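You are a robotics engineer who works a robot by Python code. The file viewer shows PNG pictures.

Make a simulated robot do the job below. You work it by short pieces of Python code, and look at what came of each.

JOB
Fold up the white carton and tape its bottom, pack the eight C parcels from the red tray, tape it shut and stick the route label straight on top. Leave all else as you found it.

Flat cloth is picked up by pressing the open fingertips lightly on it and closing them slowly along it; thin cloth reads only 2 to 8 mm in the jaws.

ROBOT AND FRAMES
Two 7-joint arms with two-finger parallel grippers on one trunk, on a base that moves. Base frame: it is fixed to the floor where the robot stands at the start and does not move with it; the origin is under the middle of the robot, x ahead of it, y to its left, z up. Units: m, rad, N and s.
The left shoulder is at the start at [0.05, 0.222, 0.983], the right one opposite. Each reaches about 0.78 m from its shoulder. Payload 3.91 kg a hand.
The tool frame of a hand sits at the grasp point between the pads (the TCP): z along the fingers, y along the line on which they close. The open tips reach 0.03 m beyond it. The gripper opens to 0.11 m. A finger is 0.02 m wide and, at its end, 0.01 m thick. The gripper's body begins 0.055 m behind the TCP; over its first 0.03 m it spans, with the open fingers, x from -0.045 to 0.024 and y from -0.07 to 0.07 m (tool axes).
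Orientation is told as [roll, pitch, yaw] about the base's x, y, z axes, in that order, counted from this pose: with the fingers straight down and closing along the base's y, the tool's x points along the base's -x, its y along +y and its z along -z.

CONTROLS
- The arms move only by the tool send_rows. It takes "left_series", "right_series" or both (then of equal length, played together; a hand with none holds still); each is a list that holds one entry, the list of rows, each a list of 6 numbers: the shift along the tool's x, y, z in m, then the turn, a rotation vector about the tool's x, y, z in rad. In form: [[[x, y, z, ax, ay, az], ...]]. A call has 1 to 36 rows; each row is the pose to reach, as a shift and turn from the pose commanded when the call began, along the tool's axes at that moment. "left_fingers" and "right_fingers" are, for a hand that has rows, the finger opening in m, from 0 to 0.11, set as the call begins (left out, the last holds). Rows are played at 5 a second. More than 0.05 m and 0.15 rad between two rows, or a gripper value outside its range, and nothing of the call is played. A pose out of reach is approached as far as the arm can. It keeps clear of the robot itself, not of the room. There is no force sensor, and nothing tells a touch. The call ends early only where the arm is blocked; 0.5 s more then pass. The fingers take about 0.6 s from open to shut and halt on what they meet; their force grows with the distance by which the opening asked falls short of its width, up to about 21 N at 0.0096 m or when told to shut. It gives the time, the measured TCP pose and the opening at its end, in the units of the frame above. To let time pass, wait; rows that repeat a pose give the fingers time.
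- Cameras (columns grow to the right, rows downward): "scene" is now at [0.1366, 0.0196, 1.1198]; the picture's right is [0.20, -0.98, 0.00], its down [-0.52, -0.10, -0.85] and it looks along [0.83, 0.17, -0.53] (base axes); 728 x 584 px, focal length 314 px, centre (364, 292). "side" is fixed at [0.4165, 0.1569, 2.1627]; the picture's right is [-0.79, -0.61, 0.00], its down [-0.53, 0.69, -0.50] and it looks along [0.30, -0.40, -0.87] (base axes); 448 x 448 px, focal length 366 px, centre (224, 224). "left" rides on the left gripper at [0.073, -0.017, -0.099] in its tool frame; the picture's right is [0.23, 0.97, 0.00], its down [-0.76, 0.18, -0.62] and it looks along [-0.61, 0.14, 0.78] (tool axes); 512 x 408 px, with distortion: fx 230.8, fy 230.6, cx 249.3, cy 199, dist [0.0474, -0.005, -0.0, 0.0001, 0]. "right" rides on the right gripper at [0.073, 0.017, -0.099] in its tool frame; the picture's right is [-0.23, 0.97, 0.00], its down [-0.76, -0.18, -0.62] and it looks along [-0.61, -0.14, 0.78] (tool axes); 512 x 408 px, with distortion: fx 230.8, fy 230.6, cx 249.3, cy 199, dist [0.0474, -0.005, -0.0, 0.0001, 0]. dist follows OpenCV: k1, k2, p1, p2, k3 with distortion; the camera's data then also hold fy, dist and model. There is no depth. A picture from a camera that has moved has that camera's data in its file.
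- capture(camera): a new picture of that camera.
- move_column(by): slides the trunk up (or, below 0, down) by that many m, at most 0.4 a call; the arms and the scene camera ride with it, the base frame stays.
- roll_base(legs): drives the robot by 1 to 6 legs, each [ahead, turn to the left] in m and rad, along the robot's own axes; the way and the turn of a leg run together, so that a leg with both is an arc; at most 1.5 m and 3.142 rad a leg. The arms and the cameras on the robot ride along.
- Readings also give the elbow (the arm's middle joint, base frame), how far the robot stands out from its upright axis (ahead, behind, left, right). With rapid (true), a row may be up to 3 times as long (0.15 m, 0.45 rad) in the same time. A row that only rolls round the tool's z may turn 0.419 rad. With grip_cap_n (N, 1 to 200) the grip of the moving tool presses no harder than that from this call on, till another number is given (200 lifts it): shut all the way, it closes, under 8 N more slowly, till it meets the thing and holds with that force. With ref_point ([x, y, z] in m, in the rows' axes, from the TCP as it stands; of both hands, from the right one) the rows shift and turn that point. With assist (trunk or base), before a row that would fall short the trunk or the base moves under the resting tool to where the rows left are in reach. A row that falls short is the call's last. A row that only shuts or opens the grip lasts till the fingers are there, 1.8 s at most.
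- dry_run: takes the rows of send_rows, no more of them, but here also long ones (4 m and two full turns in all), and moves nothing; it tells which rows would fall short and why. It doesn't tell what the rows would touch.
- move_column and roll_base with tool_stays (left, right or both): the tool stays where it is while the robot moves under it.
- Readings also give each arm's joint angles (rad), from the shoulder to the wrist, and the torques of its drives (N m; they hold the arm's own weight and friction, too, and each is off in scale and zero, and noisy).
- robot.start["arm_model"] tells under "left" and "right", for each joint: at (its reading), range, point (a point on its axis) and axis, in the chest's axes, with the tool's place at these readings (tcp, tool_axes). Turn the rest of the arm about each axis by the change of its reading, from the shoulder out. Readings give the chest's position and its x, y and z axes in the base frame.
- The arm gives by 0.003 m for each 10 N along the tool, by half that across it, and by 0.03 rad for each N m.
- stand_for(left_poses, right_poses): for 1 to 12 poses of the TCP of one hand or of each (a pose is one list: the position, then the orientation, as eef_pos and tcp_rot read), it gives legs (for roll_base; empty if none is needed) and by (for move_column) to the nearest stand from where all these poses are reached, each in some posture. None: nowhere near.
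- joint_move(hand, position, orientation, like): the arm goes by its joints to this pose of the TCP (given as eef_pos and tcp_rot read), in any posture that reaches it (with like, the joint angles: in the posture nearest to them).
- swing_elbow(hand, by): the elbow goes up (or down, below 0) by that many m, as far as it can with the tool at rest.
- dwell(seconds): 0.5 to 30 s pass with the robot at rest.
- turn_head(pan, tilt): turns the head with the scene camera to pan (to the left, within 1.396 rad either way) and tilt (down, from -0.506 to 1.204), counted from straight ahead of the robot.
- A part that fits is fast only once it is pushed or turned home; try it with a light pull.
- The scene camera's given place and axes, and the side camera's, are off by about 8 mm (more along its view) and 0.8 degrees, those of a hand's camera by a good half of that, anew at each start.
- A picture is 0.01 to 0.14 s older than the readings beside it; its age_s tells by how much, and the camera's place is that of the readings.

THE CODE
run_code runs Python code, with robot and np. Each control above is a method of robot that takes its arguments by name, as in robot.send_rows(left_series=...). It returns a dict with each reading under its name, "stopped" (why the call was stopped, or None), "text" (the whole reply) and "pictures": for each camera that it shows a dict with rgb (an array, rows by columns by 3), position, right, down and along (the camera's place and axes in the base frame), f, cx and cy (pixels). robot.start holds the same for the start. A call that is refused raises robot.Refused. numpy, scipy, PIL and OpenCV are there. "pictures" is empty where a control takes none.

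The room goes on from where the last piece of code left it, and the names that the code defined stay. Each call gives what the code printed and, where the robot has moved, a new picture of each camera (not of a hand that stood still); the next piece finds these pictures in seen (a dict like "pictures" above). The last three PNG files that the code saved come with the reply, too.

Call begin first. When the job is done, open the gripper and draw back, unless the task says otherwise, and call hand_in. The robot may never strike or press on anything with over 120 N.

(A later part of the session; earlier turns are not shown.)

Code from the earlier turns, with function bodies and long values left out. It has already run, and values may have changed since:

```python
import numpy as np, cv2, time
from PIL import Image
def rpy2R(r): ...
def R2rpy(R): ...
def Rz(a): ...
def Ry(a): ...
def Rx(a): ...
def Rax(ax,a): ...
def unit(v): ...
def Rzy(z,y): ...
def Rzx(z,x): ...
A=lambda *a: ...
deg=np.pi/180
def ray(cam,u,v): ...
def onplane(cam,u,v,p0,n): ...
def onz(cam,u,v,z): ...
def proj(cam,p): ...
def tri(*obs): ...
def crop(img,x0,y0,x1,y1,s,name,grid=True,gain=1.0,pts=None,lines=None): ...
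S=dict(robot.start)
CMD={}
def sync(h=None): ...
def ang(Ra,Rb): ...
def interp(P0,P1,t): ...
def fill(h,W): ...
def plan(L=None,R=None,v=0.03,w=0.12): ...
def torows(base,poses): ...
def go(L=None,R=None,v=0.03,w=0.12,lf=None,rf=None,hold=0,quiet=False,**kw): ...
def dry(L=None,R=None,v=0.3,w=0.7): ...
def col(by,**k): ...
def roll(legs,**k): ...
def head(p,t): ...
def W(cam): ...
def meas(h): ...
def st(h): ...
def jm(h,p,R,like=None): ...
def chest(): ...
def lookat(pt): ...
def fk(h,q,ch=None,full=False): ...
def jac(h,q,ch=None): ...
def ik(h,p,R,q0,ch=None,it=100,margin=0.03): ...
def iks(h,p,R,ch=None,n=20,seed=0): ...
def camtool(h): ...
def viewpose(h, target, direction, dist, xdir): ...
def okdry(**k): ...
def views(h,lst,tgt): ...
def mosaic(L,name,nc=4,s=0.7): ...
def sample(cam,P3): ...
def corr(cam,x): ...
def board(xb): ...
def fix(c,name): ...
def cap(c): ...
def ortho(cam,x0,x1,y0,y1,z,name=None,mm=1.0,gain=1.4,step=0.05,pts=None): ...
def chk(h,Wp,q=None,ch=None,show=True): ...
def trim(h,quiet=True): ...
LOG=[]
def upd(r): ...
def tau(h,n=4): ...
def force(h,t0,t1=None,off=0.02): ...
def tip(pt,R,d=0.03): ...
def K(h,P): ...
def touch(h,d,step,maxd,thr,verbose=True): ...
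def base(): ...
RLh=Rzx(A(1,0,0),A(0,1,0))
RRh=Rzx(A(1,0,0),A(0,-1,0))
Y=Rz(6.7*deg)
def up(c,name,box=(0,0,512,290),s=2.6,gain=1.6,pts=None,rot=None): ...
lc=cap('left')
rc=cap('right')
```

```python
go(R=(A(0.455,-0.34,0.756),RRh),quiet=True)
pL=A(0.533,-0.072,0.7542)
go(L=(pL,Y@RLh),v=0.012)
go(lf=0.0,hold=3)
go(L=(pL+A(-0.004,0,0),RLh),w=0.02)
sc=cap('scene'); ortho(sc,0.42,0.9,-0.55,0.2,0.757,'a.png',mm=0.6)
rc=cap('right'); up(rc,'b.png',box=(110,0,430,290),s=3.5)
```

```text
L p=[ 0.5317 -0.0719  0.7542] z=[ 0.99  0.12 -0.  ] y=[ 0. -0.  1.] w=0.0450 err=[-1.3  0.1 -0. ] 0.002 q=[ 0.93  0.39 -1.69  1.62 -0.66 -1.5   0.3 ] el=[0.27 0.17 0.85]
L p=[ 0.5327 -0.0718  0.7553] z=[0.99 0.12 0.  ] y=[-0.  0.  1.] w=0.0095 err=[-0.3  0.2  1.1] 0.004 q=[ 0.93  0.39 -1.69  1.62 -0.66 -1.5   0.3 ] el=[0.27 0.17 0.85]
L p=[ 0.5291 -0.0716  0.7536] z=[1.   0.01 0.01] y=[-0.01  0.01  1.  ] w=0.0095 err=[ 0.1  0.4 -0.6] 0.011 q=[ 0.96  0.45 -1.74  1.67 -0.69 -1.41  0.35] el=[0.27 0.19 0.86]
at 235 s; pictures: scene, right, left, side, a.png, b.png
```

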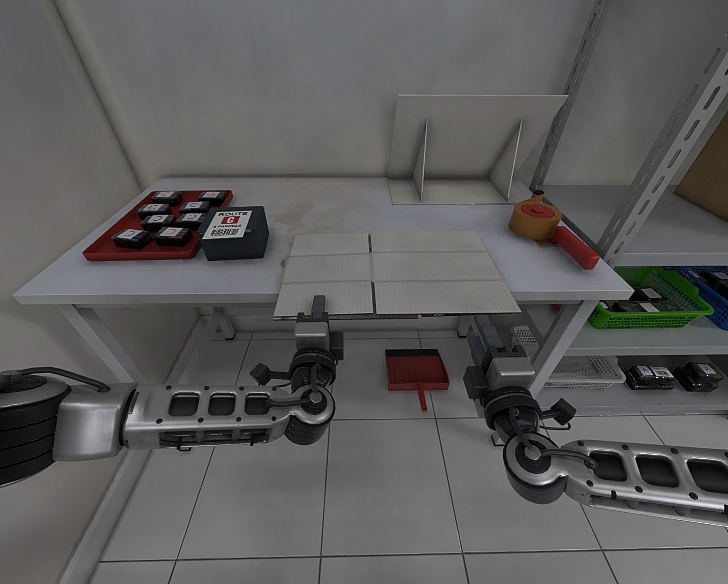

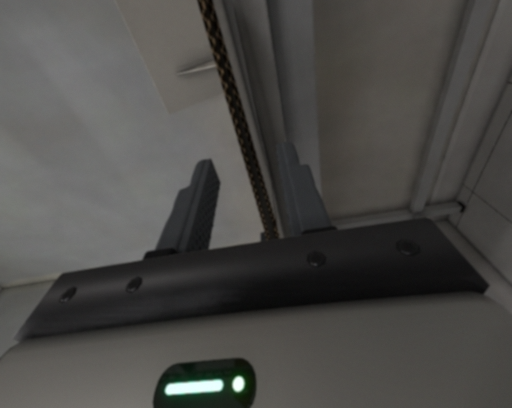

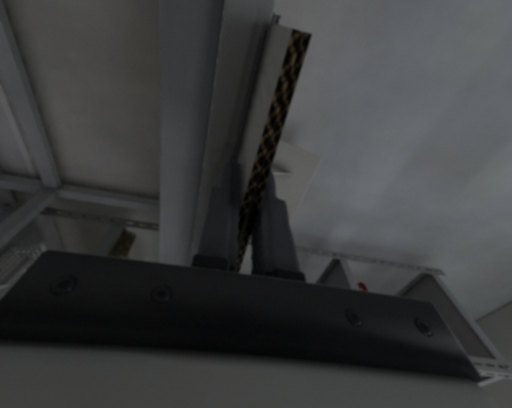

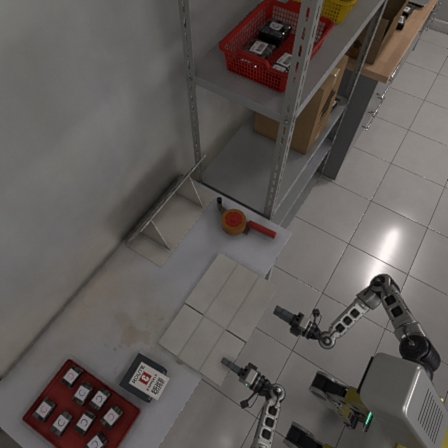

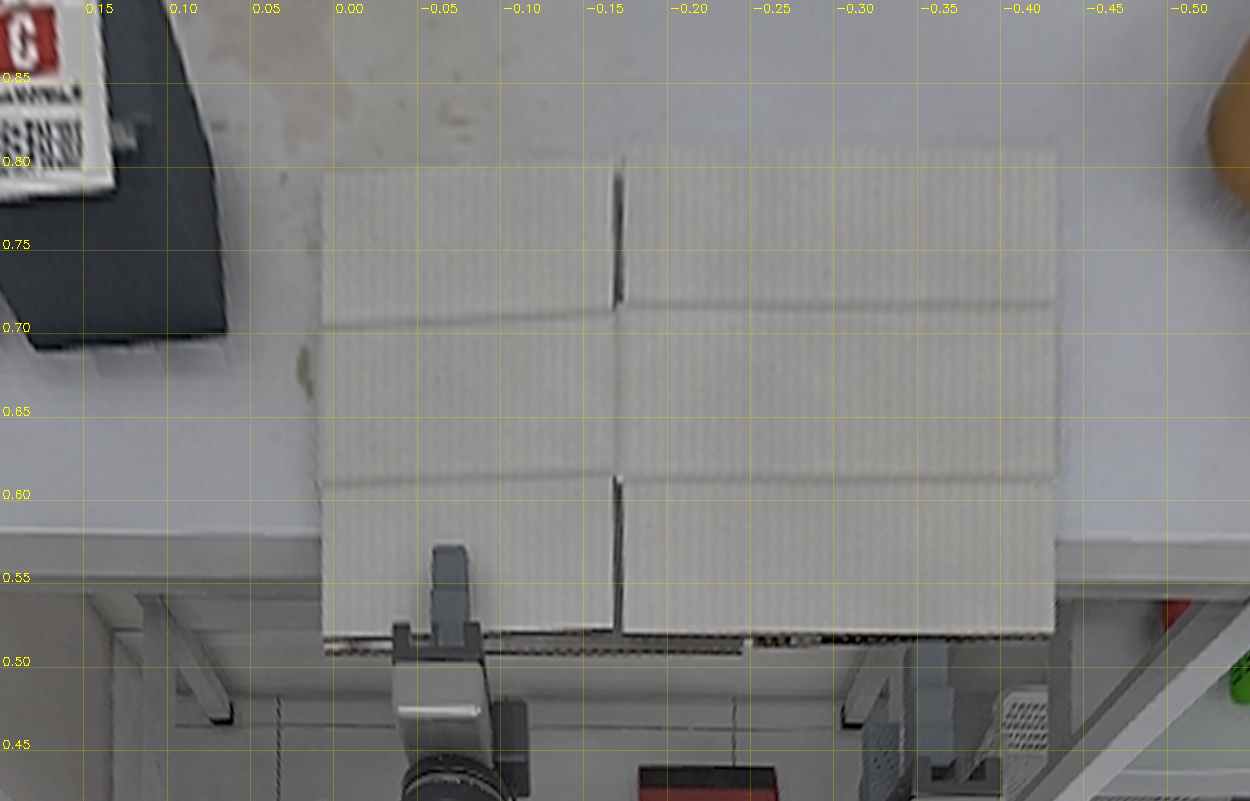

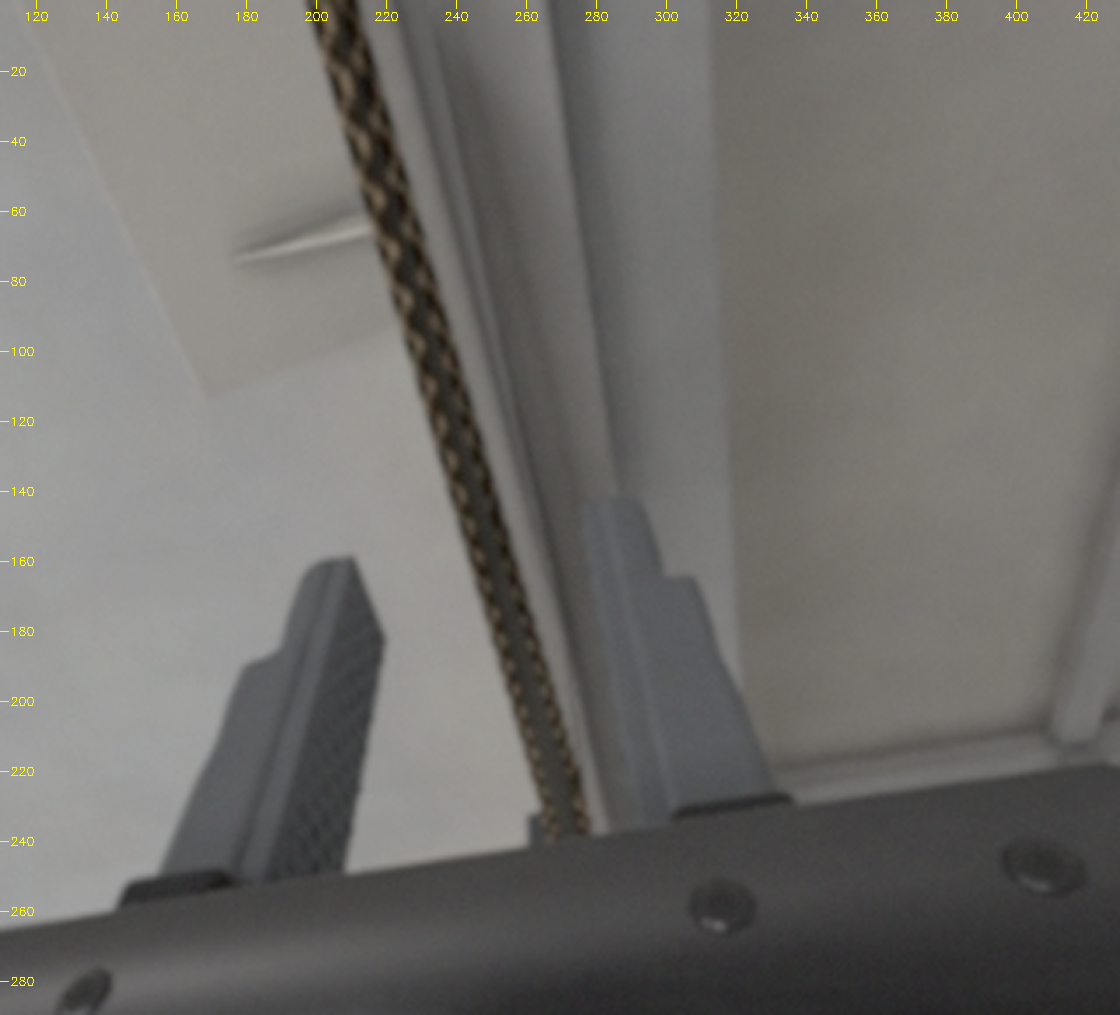

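```python
def about(P,c,Q): return (np.array(c)+Q@(P[0]-np.array(c)),Q@P[1])
def arc(P,c,ax,a0,a1,step=4*deg):
    n=max(1,int(np.ceil(abs(a1-a0)/step)))
    return [about(P,c,Rax(ax,a0+(a1-a0)*(i+1)/n)) for i in range(n)]
PL0=CMD['left']; cr=A(0.603,0,0.754)
go(L=arc(PL0,cr,A(0,1,0),0,16*deg,2*deg))
sc=cap('scene'); crop(sc,260,210,540,350,5,'a.png',gain=1.4)
rc=cap('right'); up(rc,'b.png',box=(110,0,430,290),s=3.5)
```

```text
L p=[ 0.5313 -0.0738  0.7772] z=[ 0.97 -0.   -0.24] y=[0.24 0.   0.97] w=0.0104 err=[-0.6 -1.8  2.6] 0.036 q=[ 1.04  0.5  -1.63  1.83 -0.32 -1.36  0.14] el=[0.28 0.2  0.88]
at 237 s; pictures: scene, left, side, a.png, b.png
```

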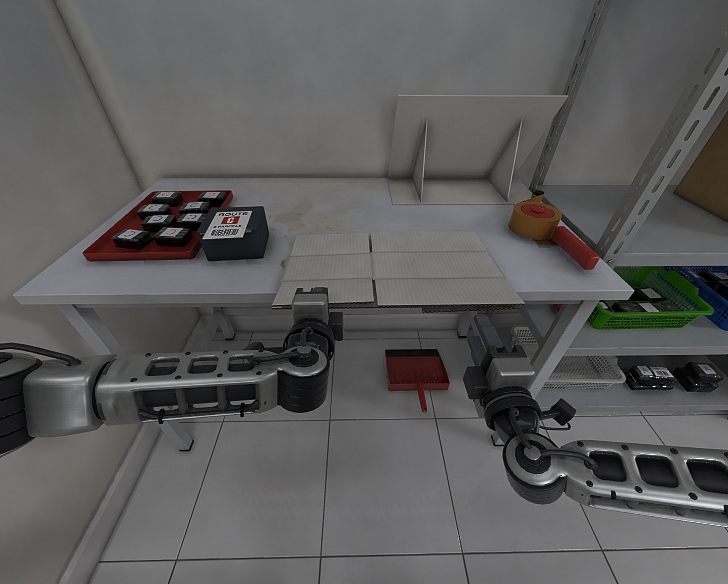

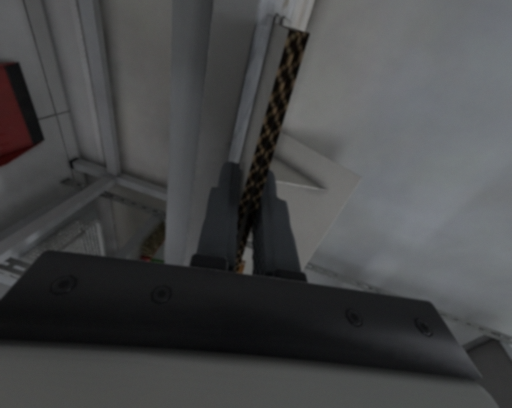

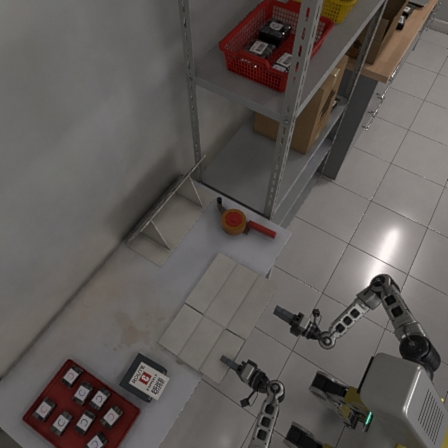

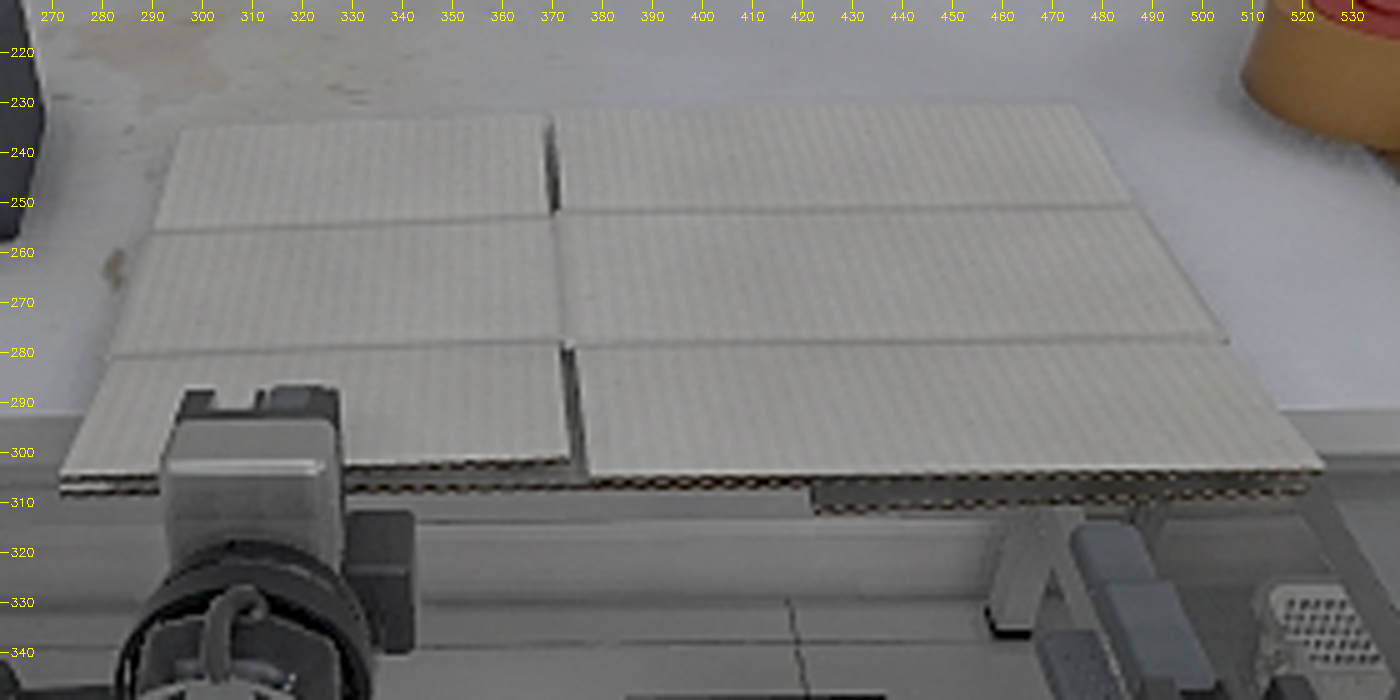

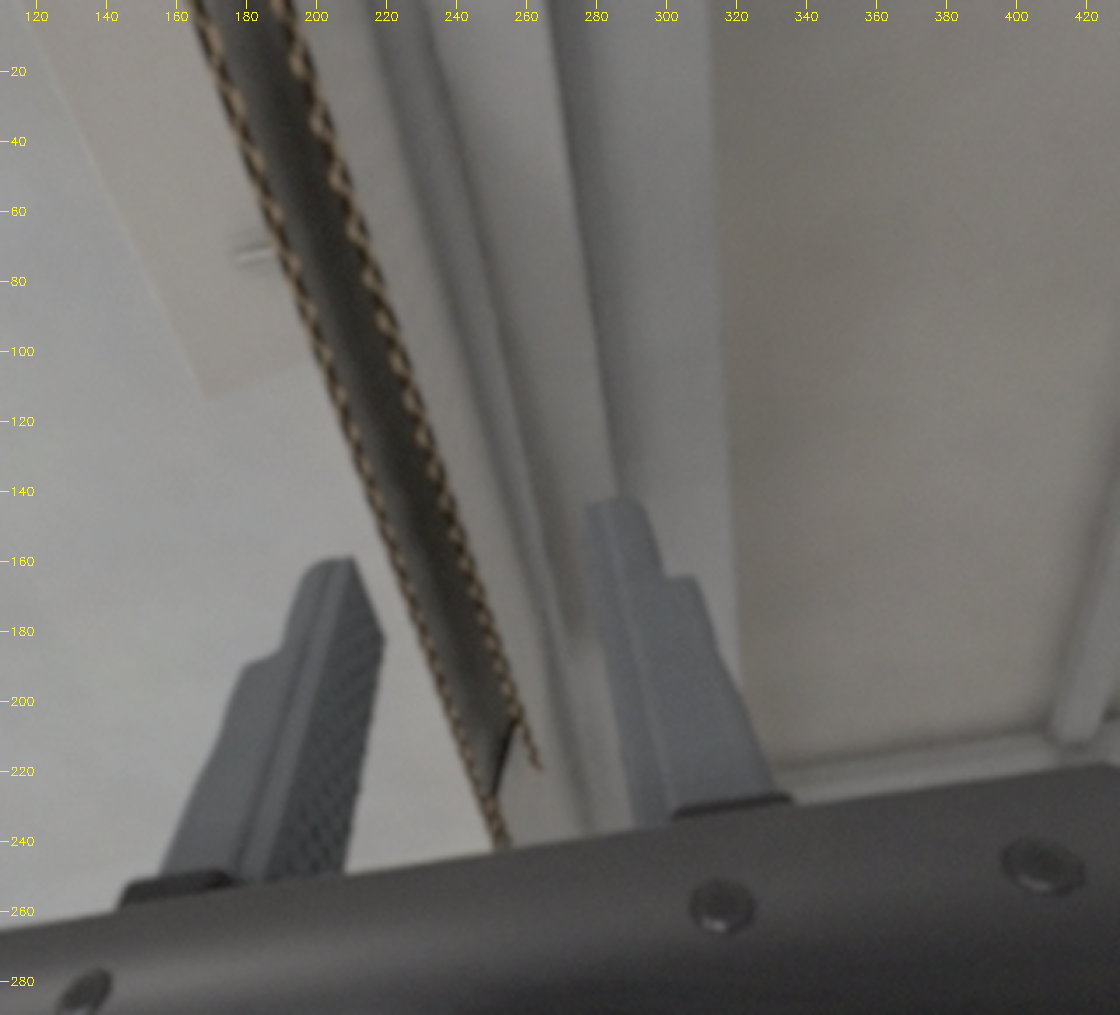

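```python
for l in LOG[-9:]: print(l['time_s'],l['left_width'],l['left_joint torques'],l['left_joint angles'])
p,R,J,_=jac('left',S['left_joint angles']); print(J)
print('S2 left corner',tri((sc,422.5,311.8),(rc,263,219)))
for u,v in [(193,5),(218,80),(233,130),(245,170)]: print('S2',onplane(rc,u,v,A(0.516,0,0),A(1,0,0)))
for u,v in [(168,5),(194,80),(211,130),(225,170)]: print('L1',onplane(rc,u,v,A(0.513,0,0),A(1,0,0)))
print(onplane(sc,521,307.5,A(0.516,0,0),A(1,0,0)),onplane(sc,524,304,A(0.513,0,0),A(1,0,0)))
```

```text
227.9 0.045 [10.62, -0.95, 4.36, 2.19, -1.01, -0.07, -0.12] [0.869, 0.405, -1.744, 1.817, -0.73, -1.684, 0.229]
228.3 0.045 [9.65, -1.94, 4.58, 1.64, -0.99, -0.12, -0.09] [0.869, 0.401, -1.744, 1.815, -0.73, -1.686, 0.227]
228.8 0.045 [10.09, -1.48, 4.38, 2.08, -0.99, -0.06, -0.1] [0.869, 0.401, -1.744, 1.815, -0.73, -1.686, 0.227]
229.6 0.045 [10.17, -1.68, 4.31, 2.05, -1.02, -0.09, -0.11] [0.869, 0.401, -1.744, 1.815, -0.73, -1.686, 0.227]
230.2 0.045 [10.14, -1.66, 4.28, 1.67, -1.01, -0.05, -0.09] [0.869, 0.401, -1.744, 1.815, -0.73, -1.686, 0.227]
231.7 0.045 [12.48, -0.88, 4.69, 1.97, -0.94, -0.12, -0.1] [0.93, 0.386, -1.688, 1.618, -0.658, -1.496, 0.295]
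233.1 0.0095 [10.81, -1.42, 4.0, 1.47, -0.68, -0.03, -0.17] [0.93, 0.386, -1.686, 1.62, -0.66, -1.496, 0.297]
234.8 0.0095 [10.05, -1.77, 3.54, 1.41, -0.54, 0.23, -0.14] [0.96, 0.449, -1.738, 1.67, -0.689, -1.407, 0.347]
236.7 0.0104 [9.53, -0.84, 3.49, 1.12, 0.72, 0.26, -0.29] [1.037, 0.503, -1.63, 1.829, -0.325, -1.365, 0.136]
[[ 0.2436  0.131   0.1828 -0.238  -0.0442 -0.0056 -0.    ]
 [-0.0023  0.54    0.0303 -0.267   0.024  -0.1884  0.0001]
 [ 0.4847 -0.0743  0.3439  0.1317 -0.179  -0.0238 -0.    ]
 [-0.0096  0.5083 -0.7591 -0.5314 -0.1696 -0.2385 -0.9707]
 [-1.     -0.0049 -0.4747  0.0568  0.9704  0.1289 -0.0016]
 [ 0.      0.8612  0.4454 -0.8452  0.1719 -0.9626  0.2402]]
S2 left corner (array([ 0.5193, -0.2552,  0.7616]), array([0.0005, 0.0005]))
S2 [ 0.516  -0.4211  0.7662]
S2 [ 0.516  -0.3849  0.7648]
S2 [ 0.516  -0.3516  0.7647]
S2 [ 0.516  -0.3168  0.7646]
L1 [ 0.513  -0.4238  0.7782]
L1 [ 0.513  -0.3888  0.7787]
L1 [ 0.513  -0.3564  0.7793]
L1 [ 0.513  -0.3224  0.7797]
[ 0.516  -0.4251  0.7716] [ 0.513  -0.4254  0.7826]
at 237 s; pictures: none, as the robot has not moved
```

```python
P=about(CMD['left'],A(0.603,0,0.757),Ry(3*deg)); go(L=(P[0]+A(0,0,-0.002),P[1]),w=0.02,v=0.002)
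RR=Ry(3*deg)@RRh
go(R=(A(0.475,-0.385,0.7575),RR),rf=0.024,v=0.01); 
rc=cap('right'); sc=cap('scene')
def fingerpts(h):
    p,R=meas(h); w=S[h+'_width']/2
    return np.array([p+R@A(x,s*(w+t),0.03) for s in(-1,1) for t in (0,0.01) for x in (-0.01,0.01)])
up(rc,'b.png',box=(140,40,340,250),s=5,pts=proj(rc,fingerpts('right')))
crop(sc,400,270,560,360,7,'a.png',gain=1.4,pts=proj(sc,fingerpts('right')))
```

```text
L p=[ 0.5315 -0.0734  0.7784] z=[ 0.96 -0.   -0.29] y=[0.29 0.01 0.96] w=0.0110 err=[-1.4 -1.4  2.1] 0.040 q=[ 1.05  0.51 -1.61  1.84 -0.25 -1.36  0.1 ] el=[0.28 0.2  0.89]
R p=[ 0.4753 -0.3847  0.7577] z=[ 1.    0.   -0.05] y=[-0.05  0.   -1.  ] w=0.0239 err=[0.3 0.3 0.2] 0.004 q=[ 0.78  1.02 -1.6   2.   -0.85 -1.14  0.45] el=[ 0.17 -0.61  0.9 ]
at 239 s; pictures: scene, right, left, side, b.png, a.png
```

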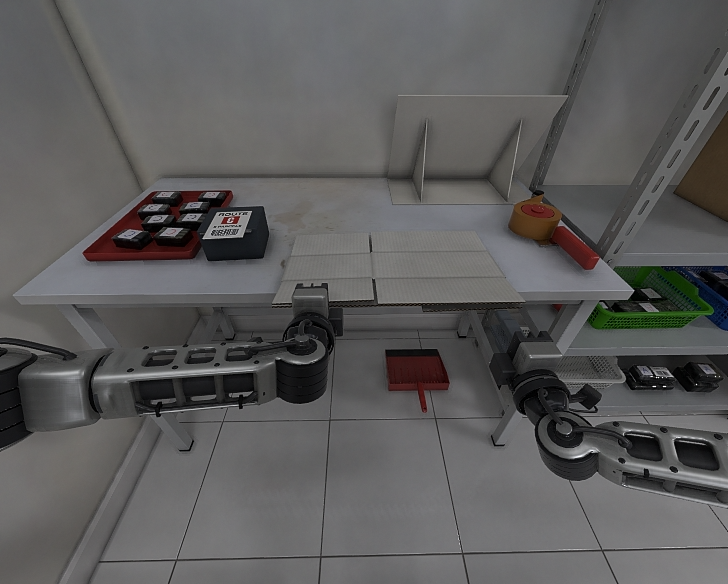

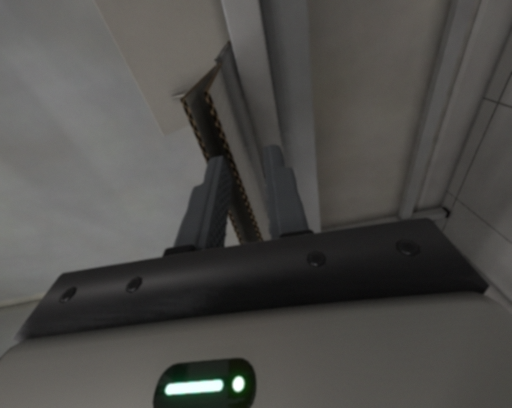

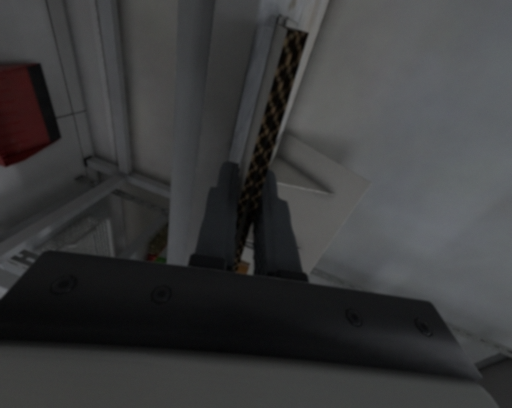

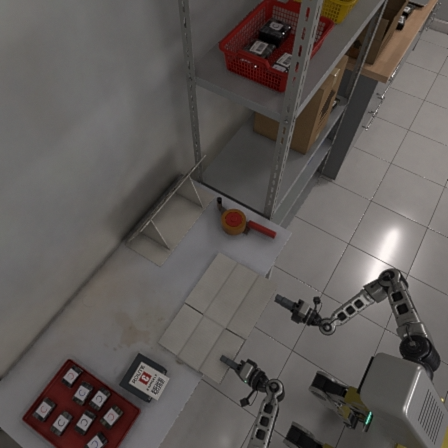

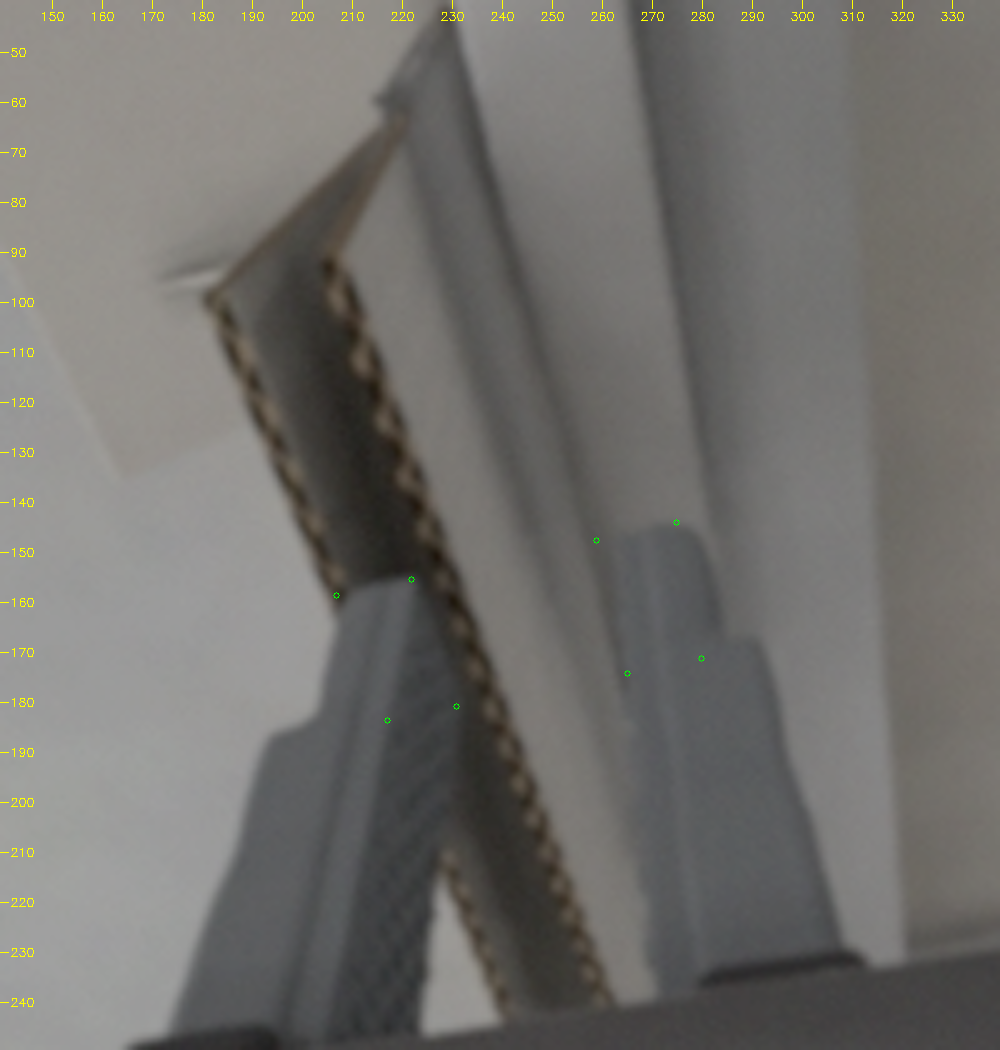

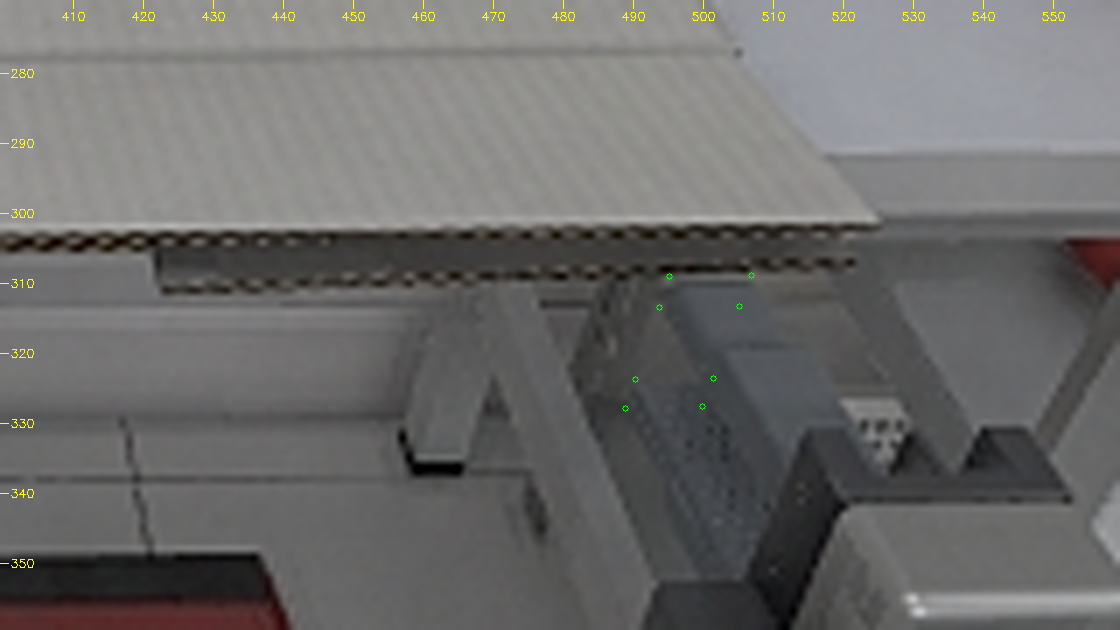

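```python
print('S2 corner',tri((rc,205.5,90.5),(sc,521.5,307)),'L1 corner',tri((rc,181.5,97.5),(sc,525,302)))
print(onplane(rc,226.5,150,A(0.518,0,0),A(1,0,0)),onplane(rc,205,152,A(0.514,0,0),A(1,0,0))); print(fingerpts('right')[:4])
t0=tau('right',2)
p,R=CMD['right']
go(R=(p+A(0.018,0,0.0003),R),v=0.003); print(force('right',t0))
rc=cap('right'); up(rc,'a.png',box=(140,40,340,250),s=4)
go(R=(p+A(0.033,0,-0.0002),R),v=0.003); print(force('right',t0))
rc=cap('right'); up(rc,'b.png',box=(140,40,340,250),s=4)
```

```text
S2 corner (array([ 0.5216, -0.4296,  0.7674]), array([0.0001, 0.0001])) L1 corner (array([ 0.519 , -0.4299,  0.7817]), array([0., 0.]))
[ 0.518  -0.3918  0.7661] [ 0.514  -0.3959  0.7795]
[[ 0.5058 -0.3746  0.768 ]
 [ 0.5059 -0.3946  0.768 ]
 [ 0.5064 -0.3747  0.778 ]
 [ 0.5065 -0.3947  0.778 ]]
R p=[ 0.4925 -0.387   0.7582] z=[ 1.    0.   -0.05] y=[-0.05  0.   -1.  ] w=0.0238 err=[-0.5 -2.   0.4] 0.004 q=[ 0.83  1.   -1.61  1.95 -0.82 -1.12  0.46] el=[ 0.17 -0.61  0.9 ]
[ 5.3244  0.3341 -0.4581]
R p=[ 0.5061 -0.3865  0.757 ] z=[ 1.    0.   -0.05] y=[-0.05  0.   -1.  ] w=0.0238 err=[-1.9 -1.5 -0.3] 0.004 q=[ 0.85  0.98 -1.6   1.9  -0.81 -1.09  0.46] el=[ 0.18 -0.6   0.9 ]
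[ 6.8739  0.9744 -0.2718]
at 243 s; pictures: scene, right, side, a.png, b.png
```

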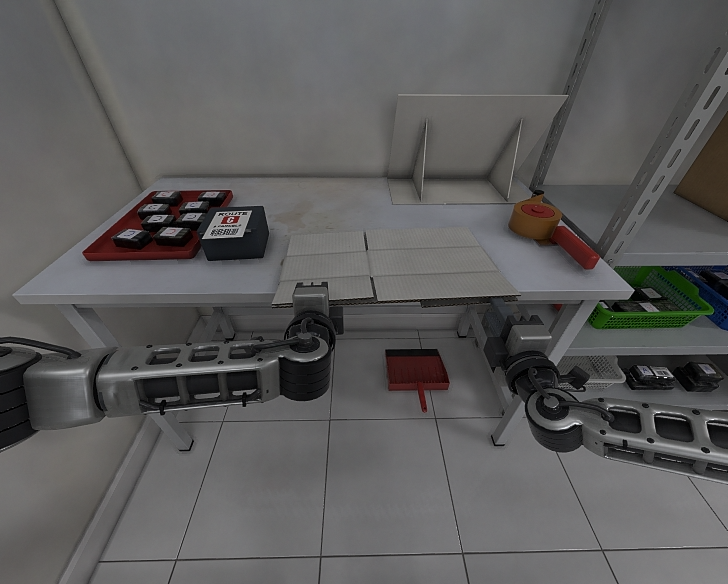

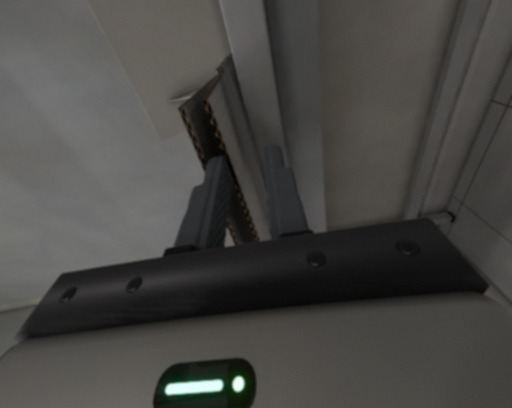

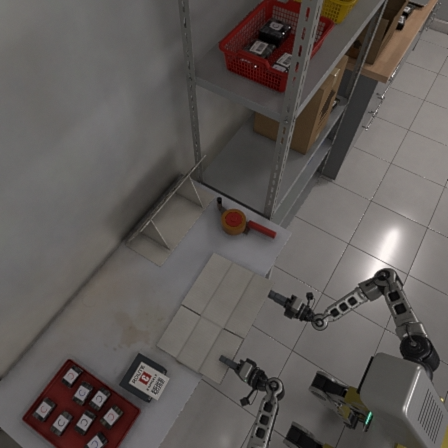

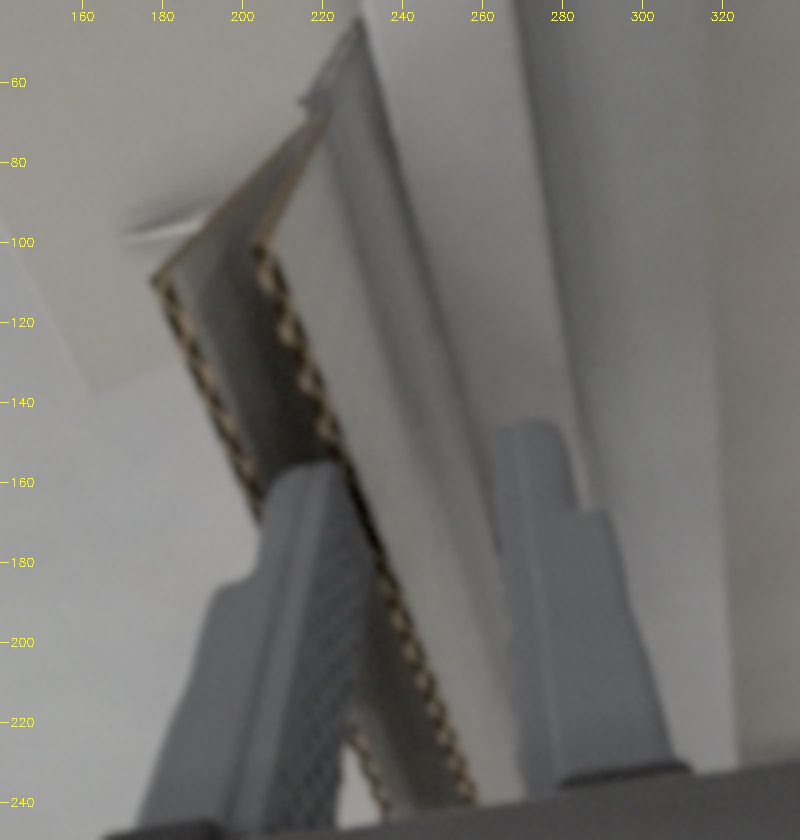

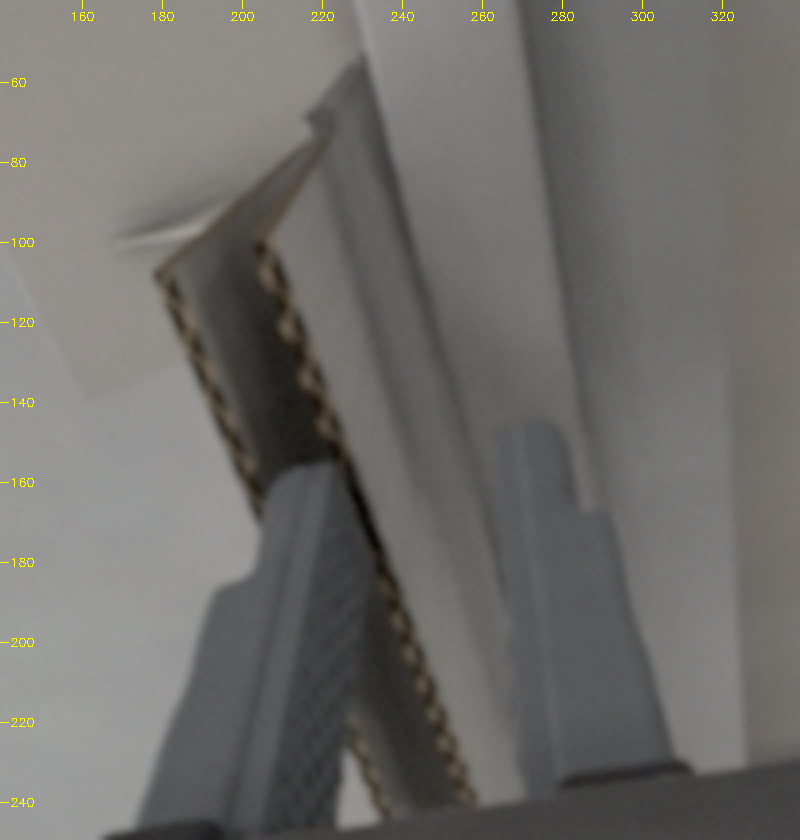

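```python
p,R=CMD['right']
go(R=[(p+A(-0.007,0,0),R),(p+A(-0.007,0,0.0025),R)],v=0.002)
rc=cap('right'); up(rc,'a.png',box=(170,90,290,210),s=7)
t0=tau('right',2); p,R=CMD['right']
go(R=(p+A(0.012,0,-0.0003),R),v=0.002); print(force('right',t0))
rc=cap('right'); up(rc,'b.png',box=(170,90,290,210),s=7)
```

```text
R p=[ 0.5    -0.3869  0.7601] z=[ 1.    0.   -0.05] y=[-0.05  0.   -1.  ] w=0.0238 err=[-1.  -1.9  0.3] 0.005 q=[ 0.84  0.99 -1.6   1.93 -0.81 -1.1   0.45] el=[ 0.18 -0.61  0.9 ]
R p=[ 0.5125 -0.3873  0.7586] z=[ 1.    0.   -0.05] y=[-0.05  0.   -1.  ] w=0.0235 err=[-0.5 -2.3 -0.9] 0.005 q=[ 0.85  0.97 -1.59  1.89 -0.8  -1.07  0.46] el=[ 0.18 -0.6   0.9 ]
[4.7151 0.6143 0.262 ]
at 248 s; pictures: scene, right, side, a.png, b.png
```

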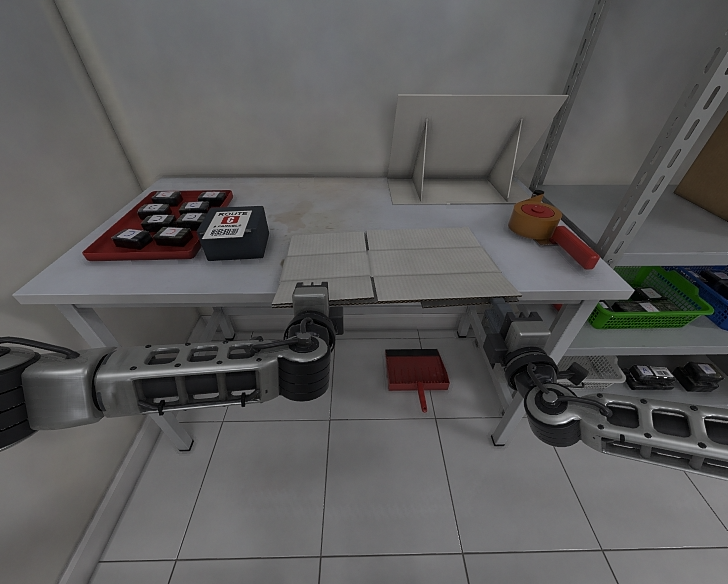

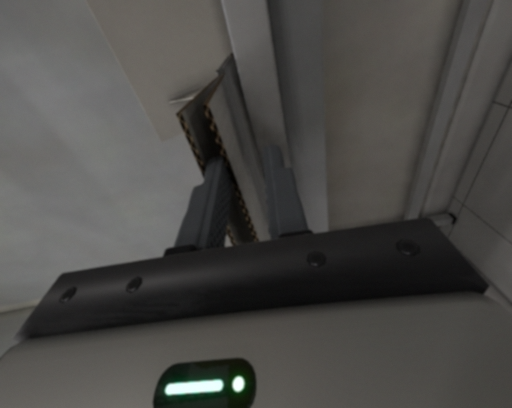

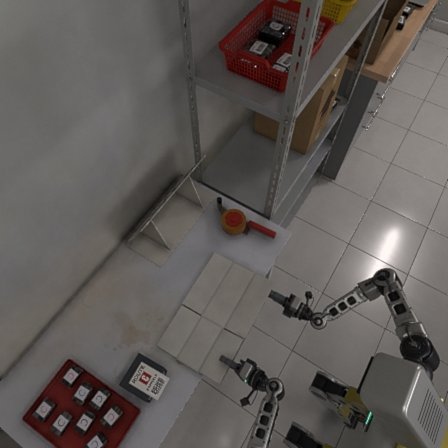

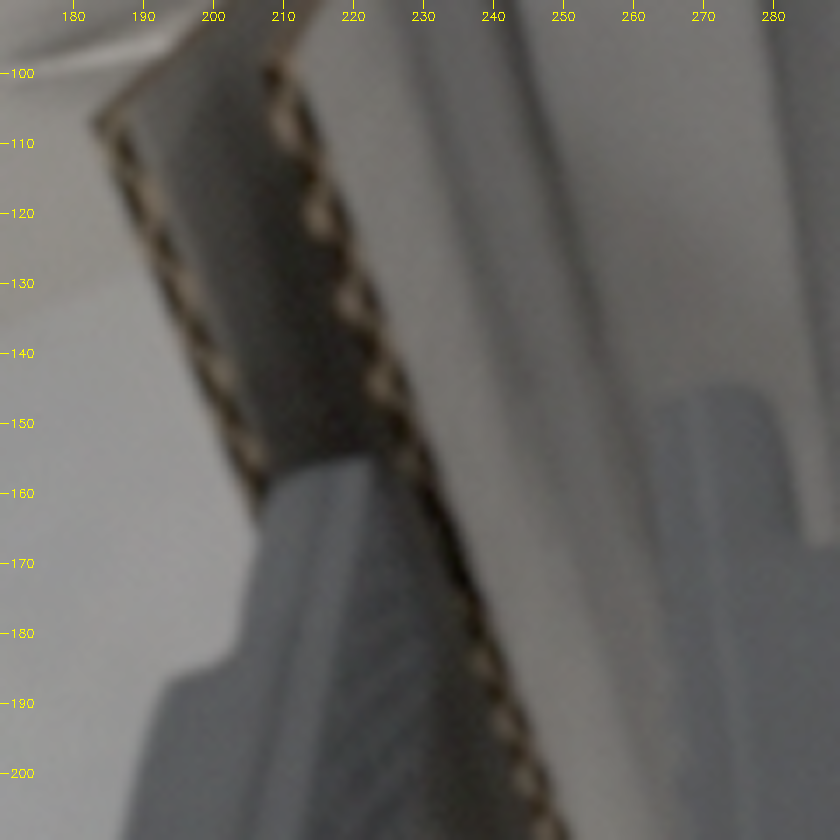

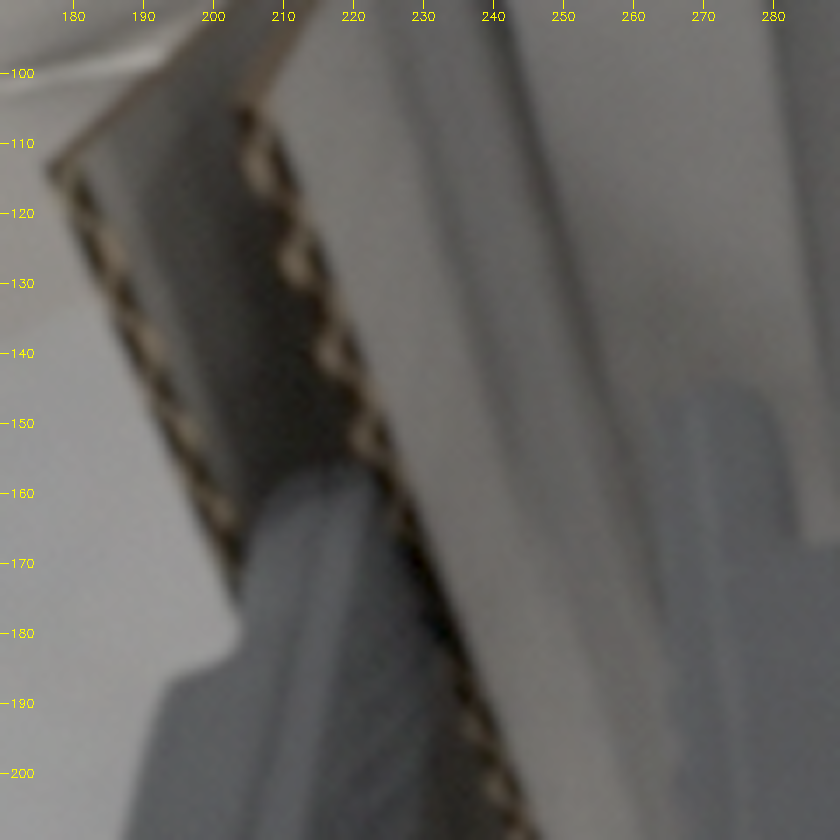

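```python
p,R=CMD['right']
RR=Rz(2.5*deg)@Ry(2*deg)@RRh
go(R=[(p+A(-0.025,0,0),R),(A(0.482,-0.283,0.7555),RR)],v=0.01)
rc=cap('right'); sc=cap('scene')
up(rc,'b.png',box=(150,60,330,240),s=5.5)
crop(sc,380,260,560,350,7,'a.png',gain=1.4)
```

```text
R p=[ 0.4801 -0.2844  0.7539] z=[ 1.    0.04 -0.03] y=[-0.03 -0.   -1.  ] w=0.0239 err=[-1.9 -1.4 -1.6] 0.001 q=[ 0.8   0.74 -1.62  1.94 -0.81 -1.28  0.29] el=[ 0.21 -0.55  0.85]
at 251 s; pictures: scene, right, side, b.png, a.png
```

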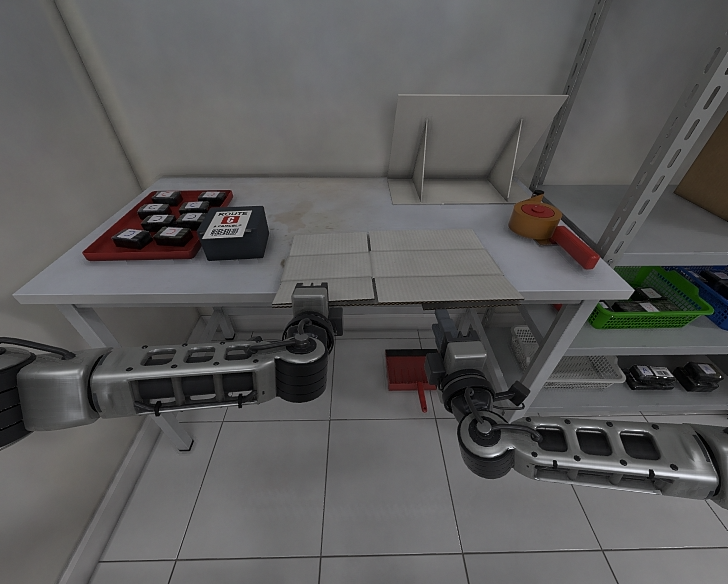

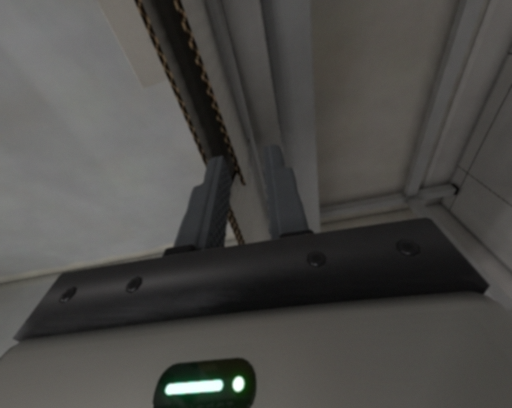

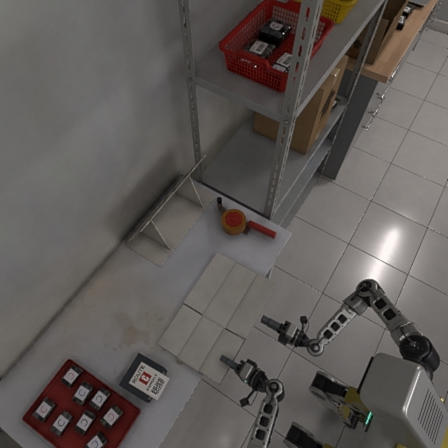

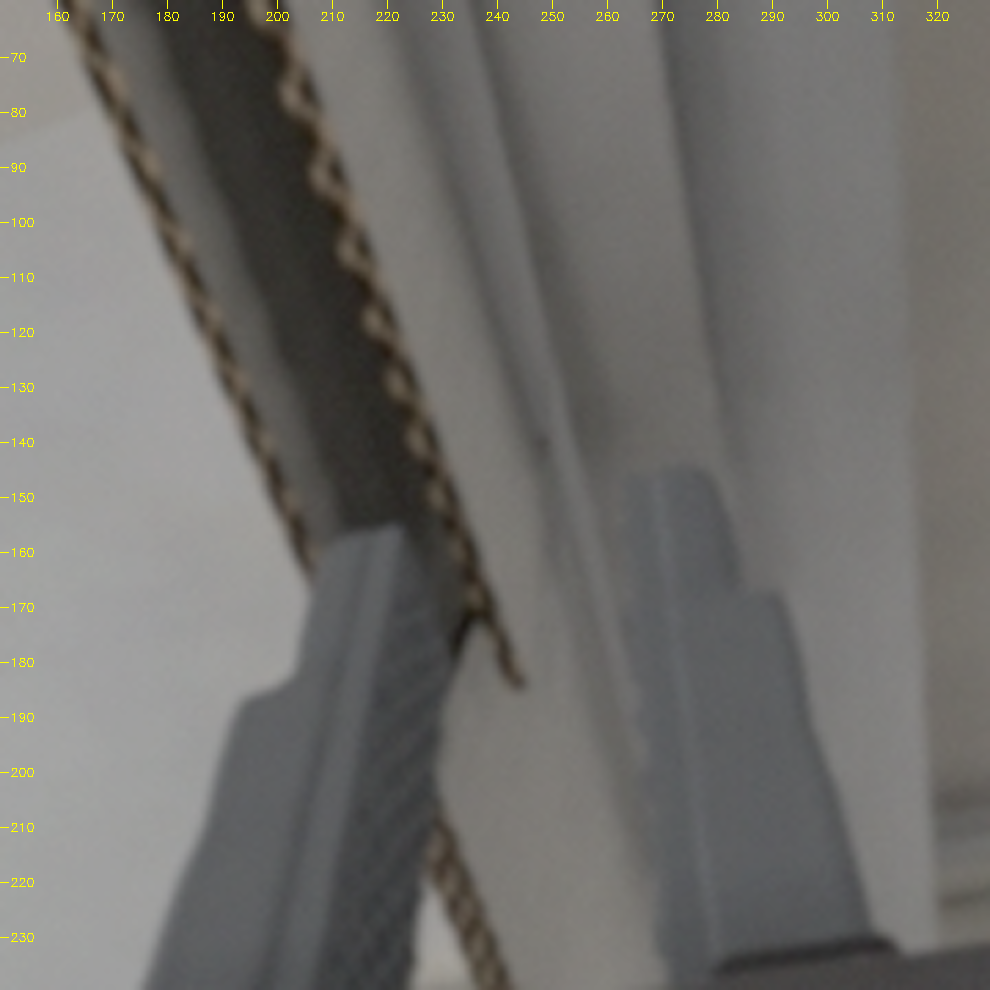

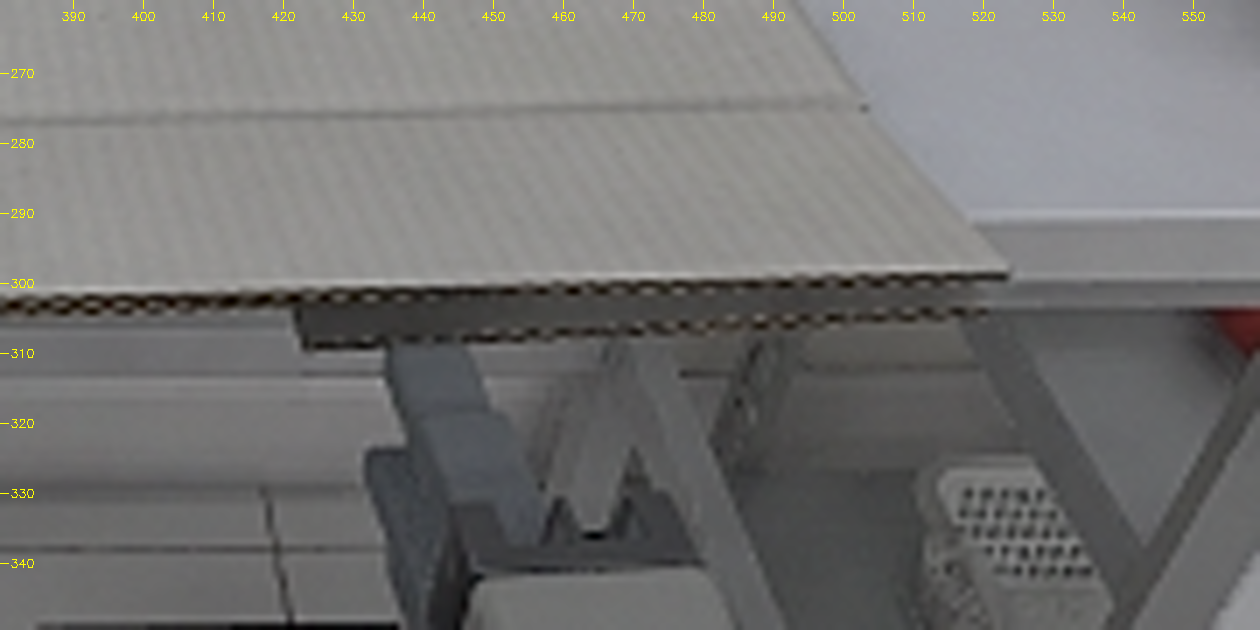

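```python
print(tri((rc,244,184),(sc,423,309)))
p,R=CMD['right']; t0=tau('right',2)
go(R=[(p+A(0.016,0.0005,-0.001),R),(p+A(0.036,0.0015,-0.003),R)],v=0.003); print(force('right',t0))
rc=cap('right'); up(rc,'b.png',box=(150,60,330,240),s=5.5)
```

```text
(array([ 0.5244, -0.256 ,  0.7612]), array([0.0008, 0.0008]))
R p=[ 0.5178 -0.2826  0.7525] z=[ 1.    0.04 -0.03] y=[-0.03 -0.   -1.  ] w=0.0239 err=[-0.2 -1.1 -0. ] 0.001 q=[ 0.84  0.69 -1.58  1.81 -0.77 -1.19  0.31] el=[ 0.22 -0.54  0.86]
[ 1.0189 -0.1541  0.0565]
at 255 s; pictures: scene, right, side, b.png
```

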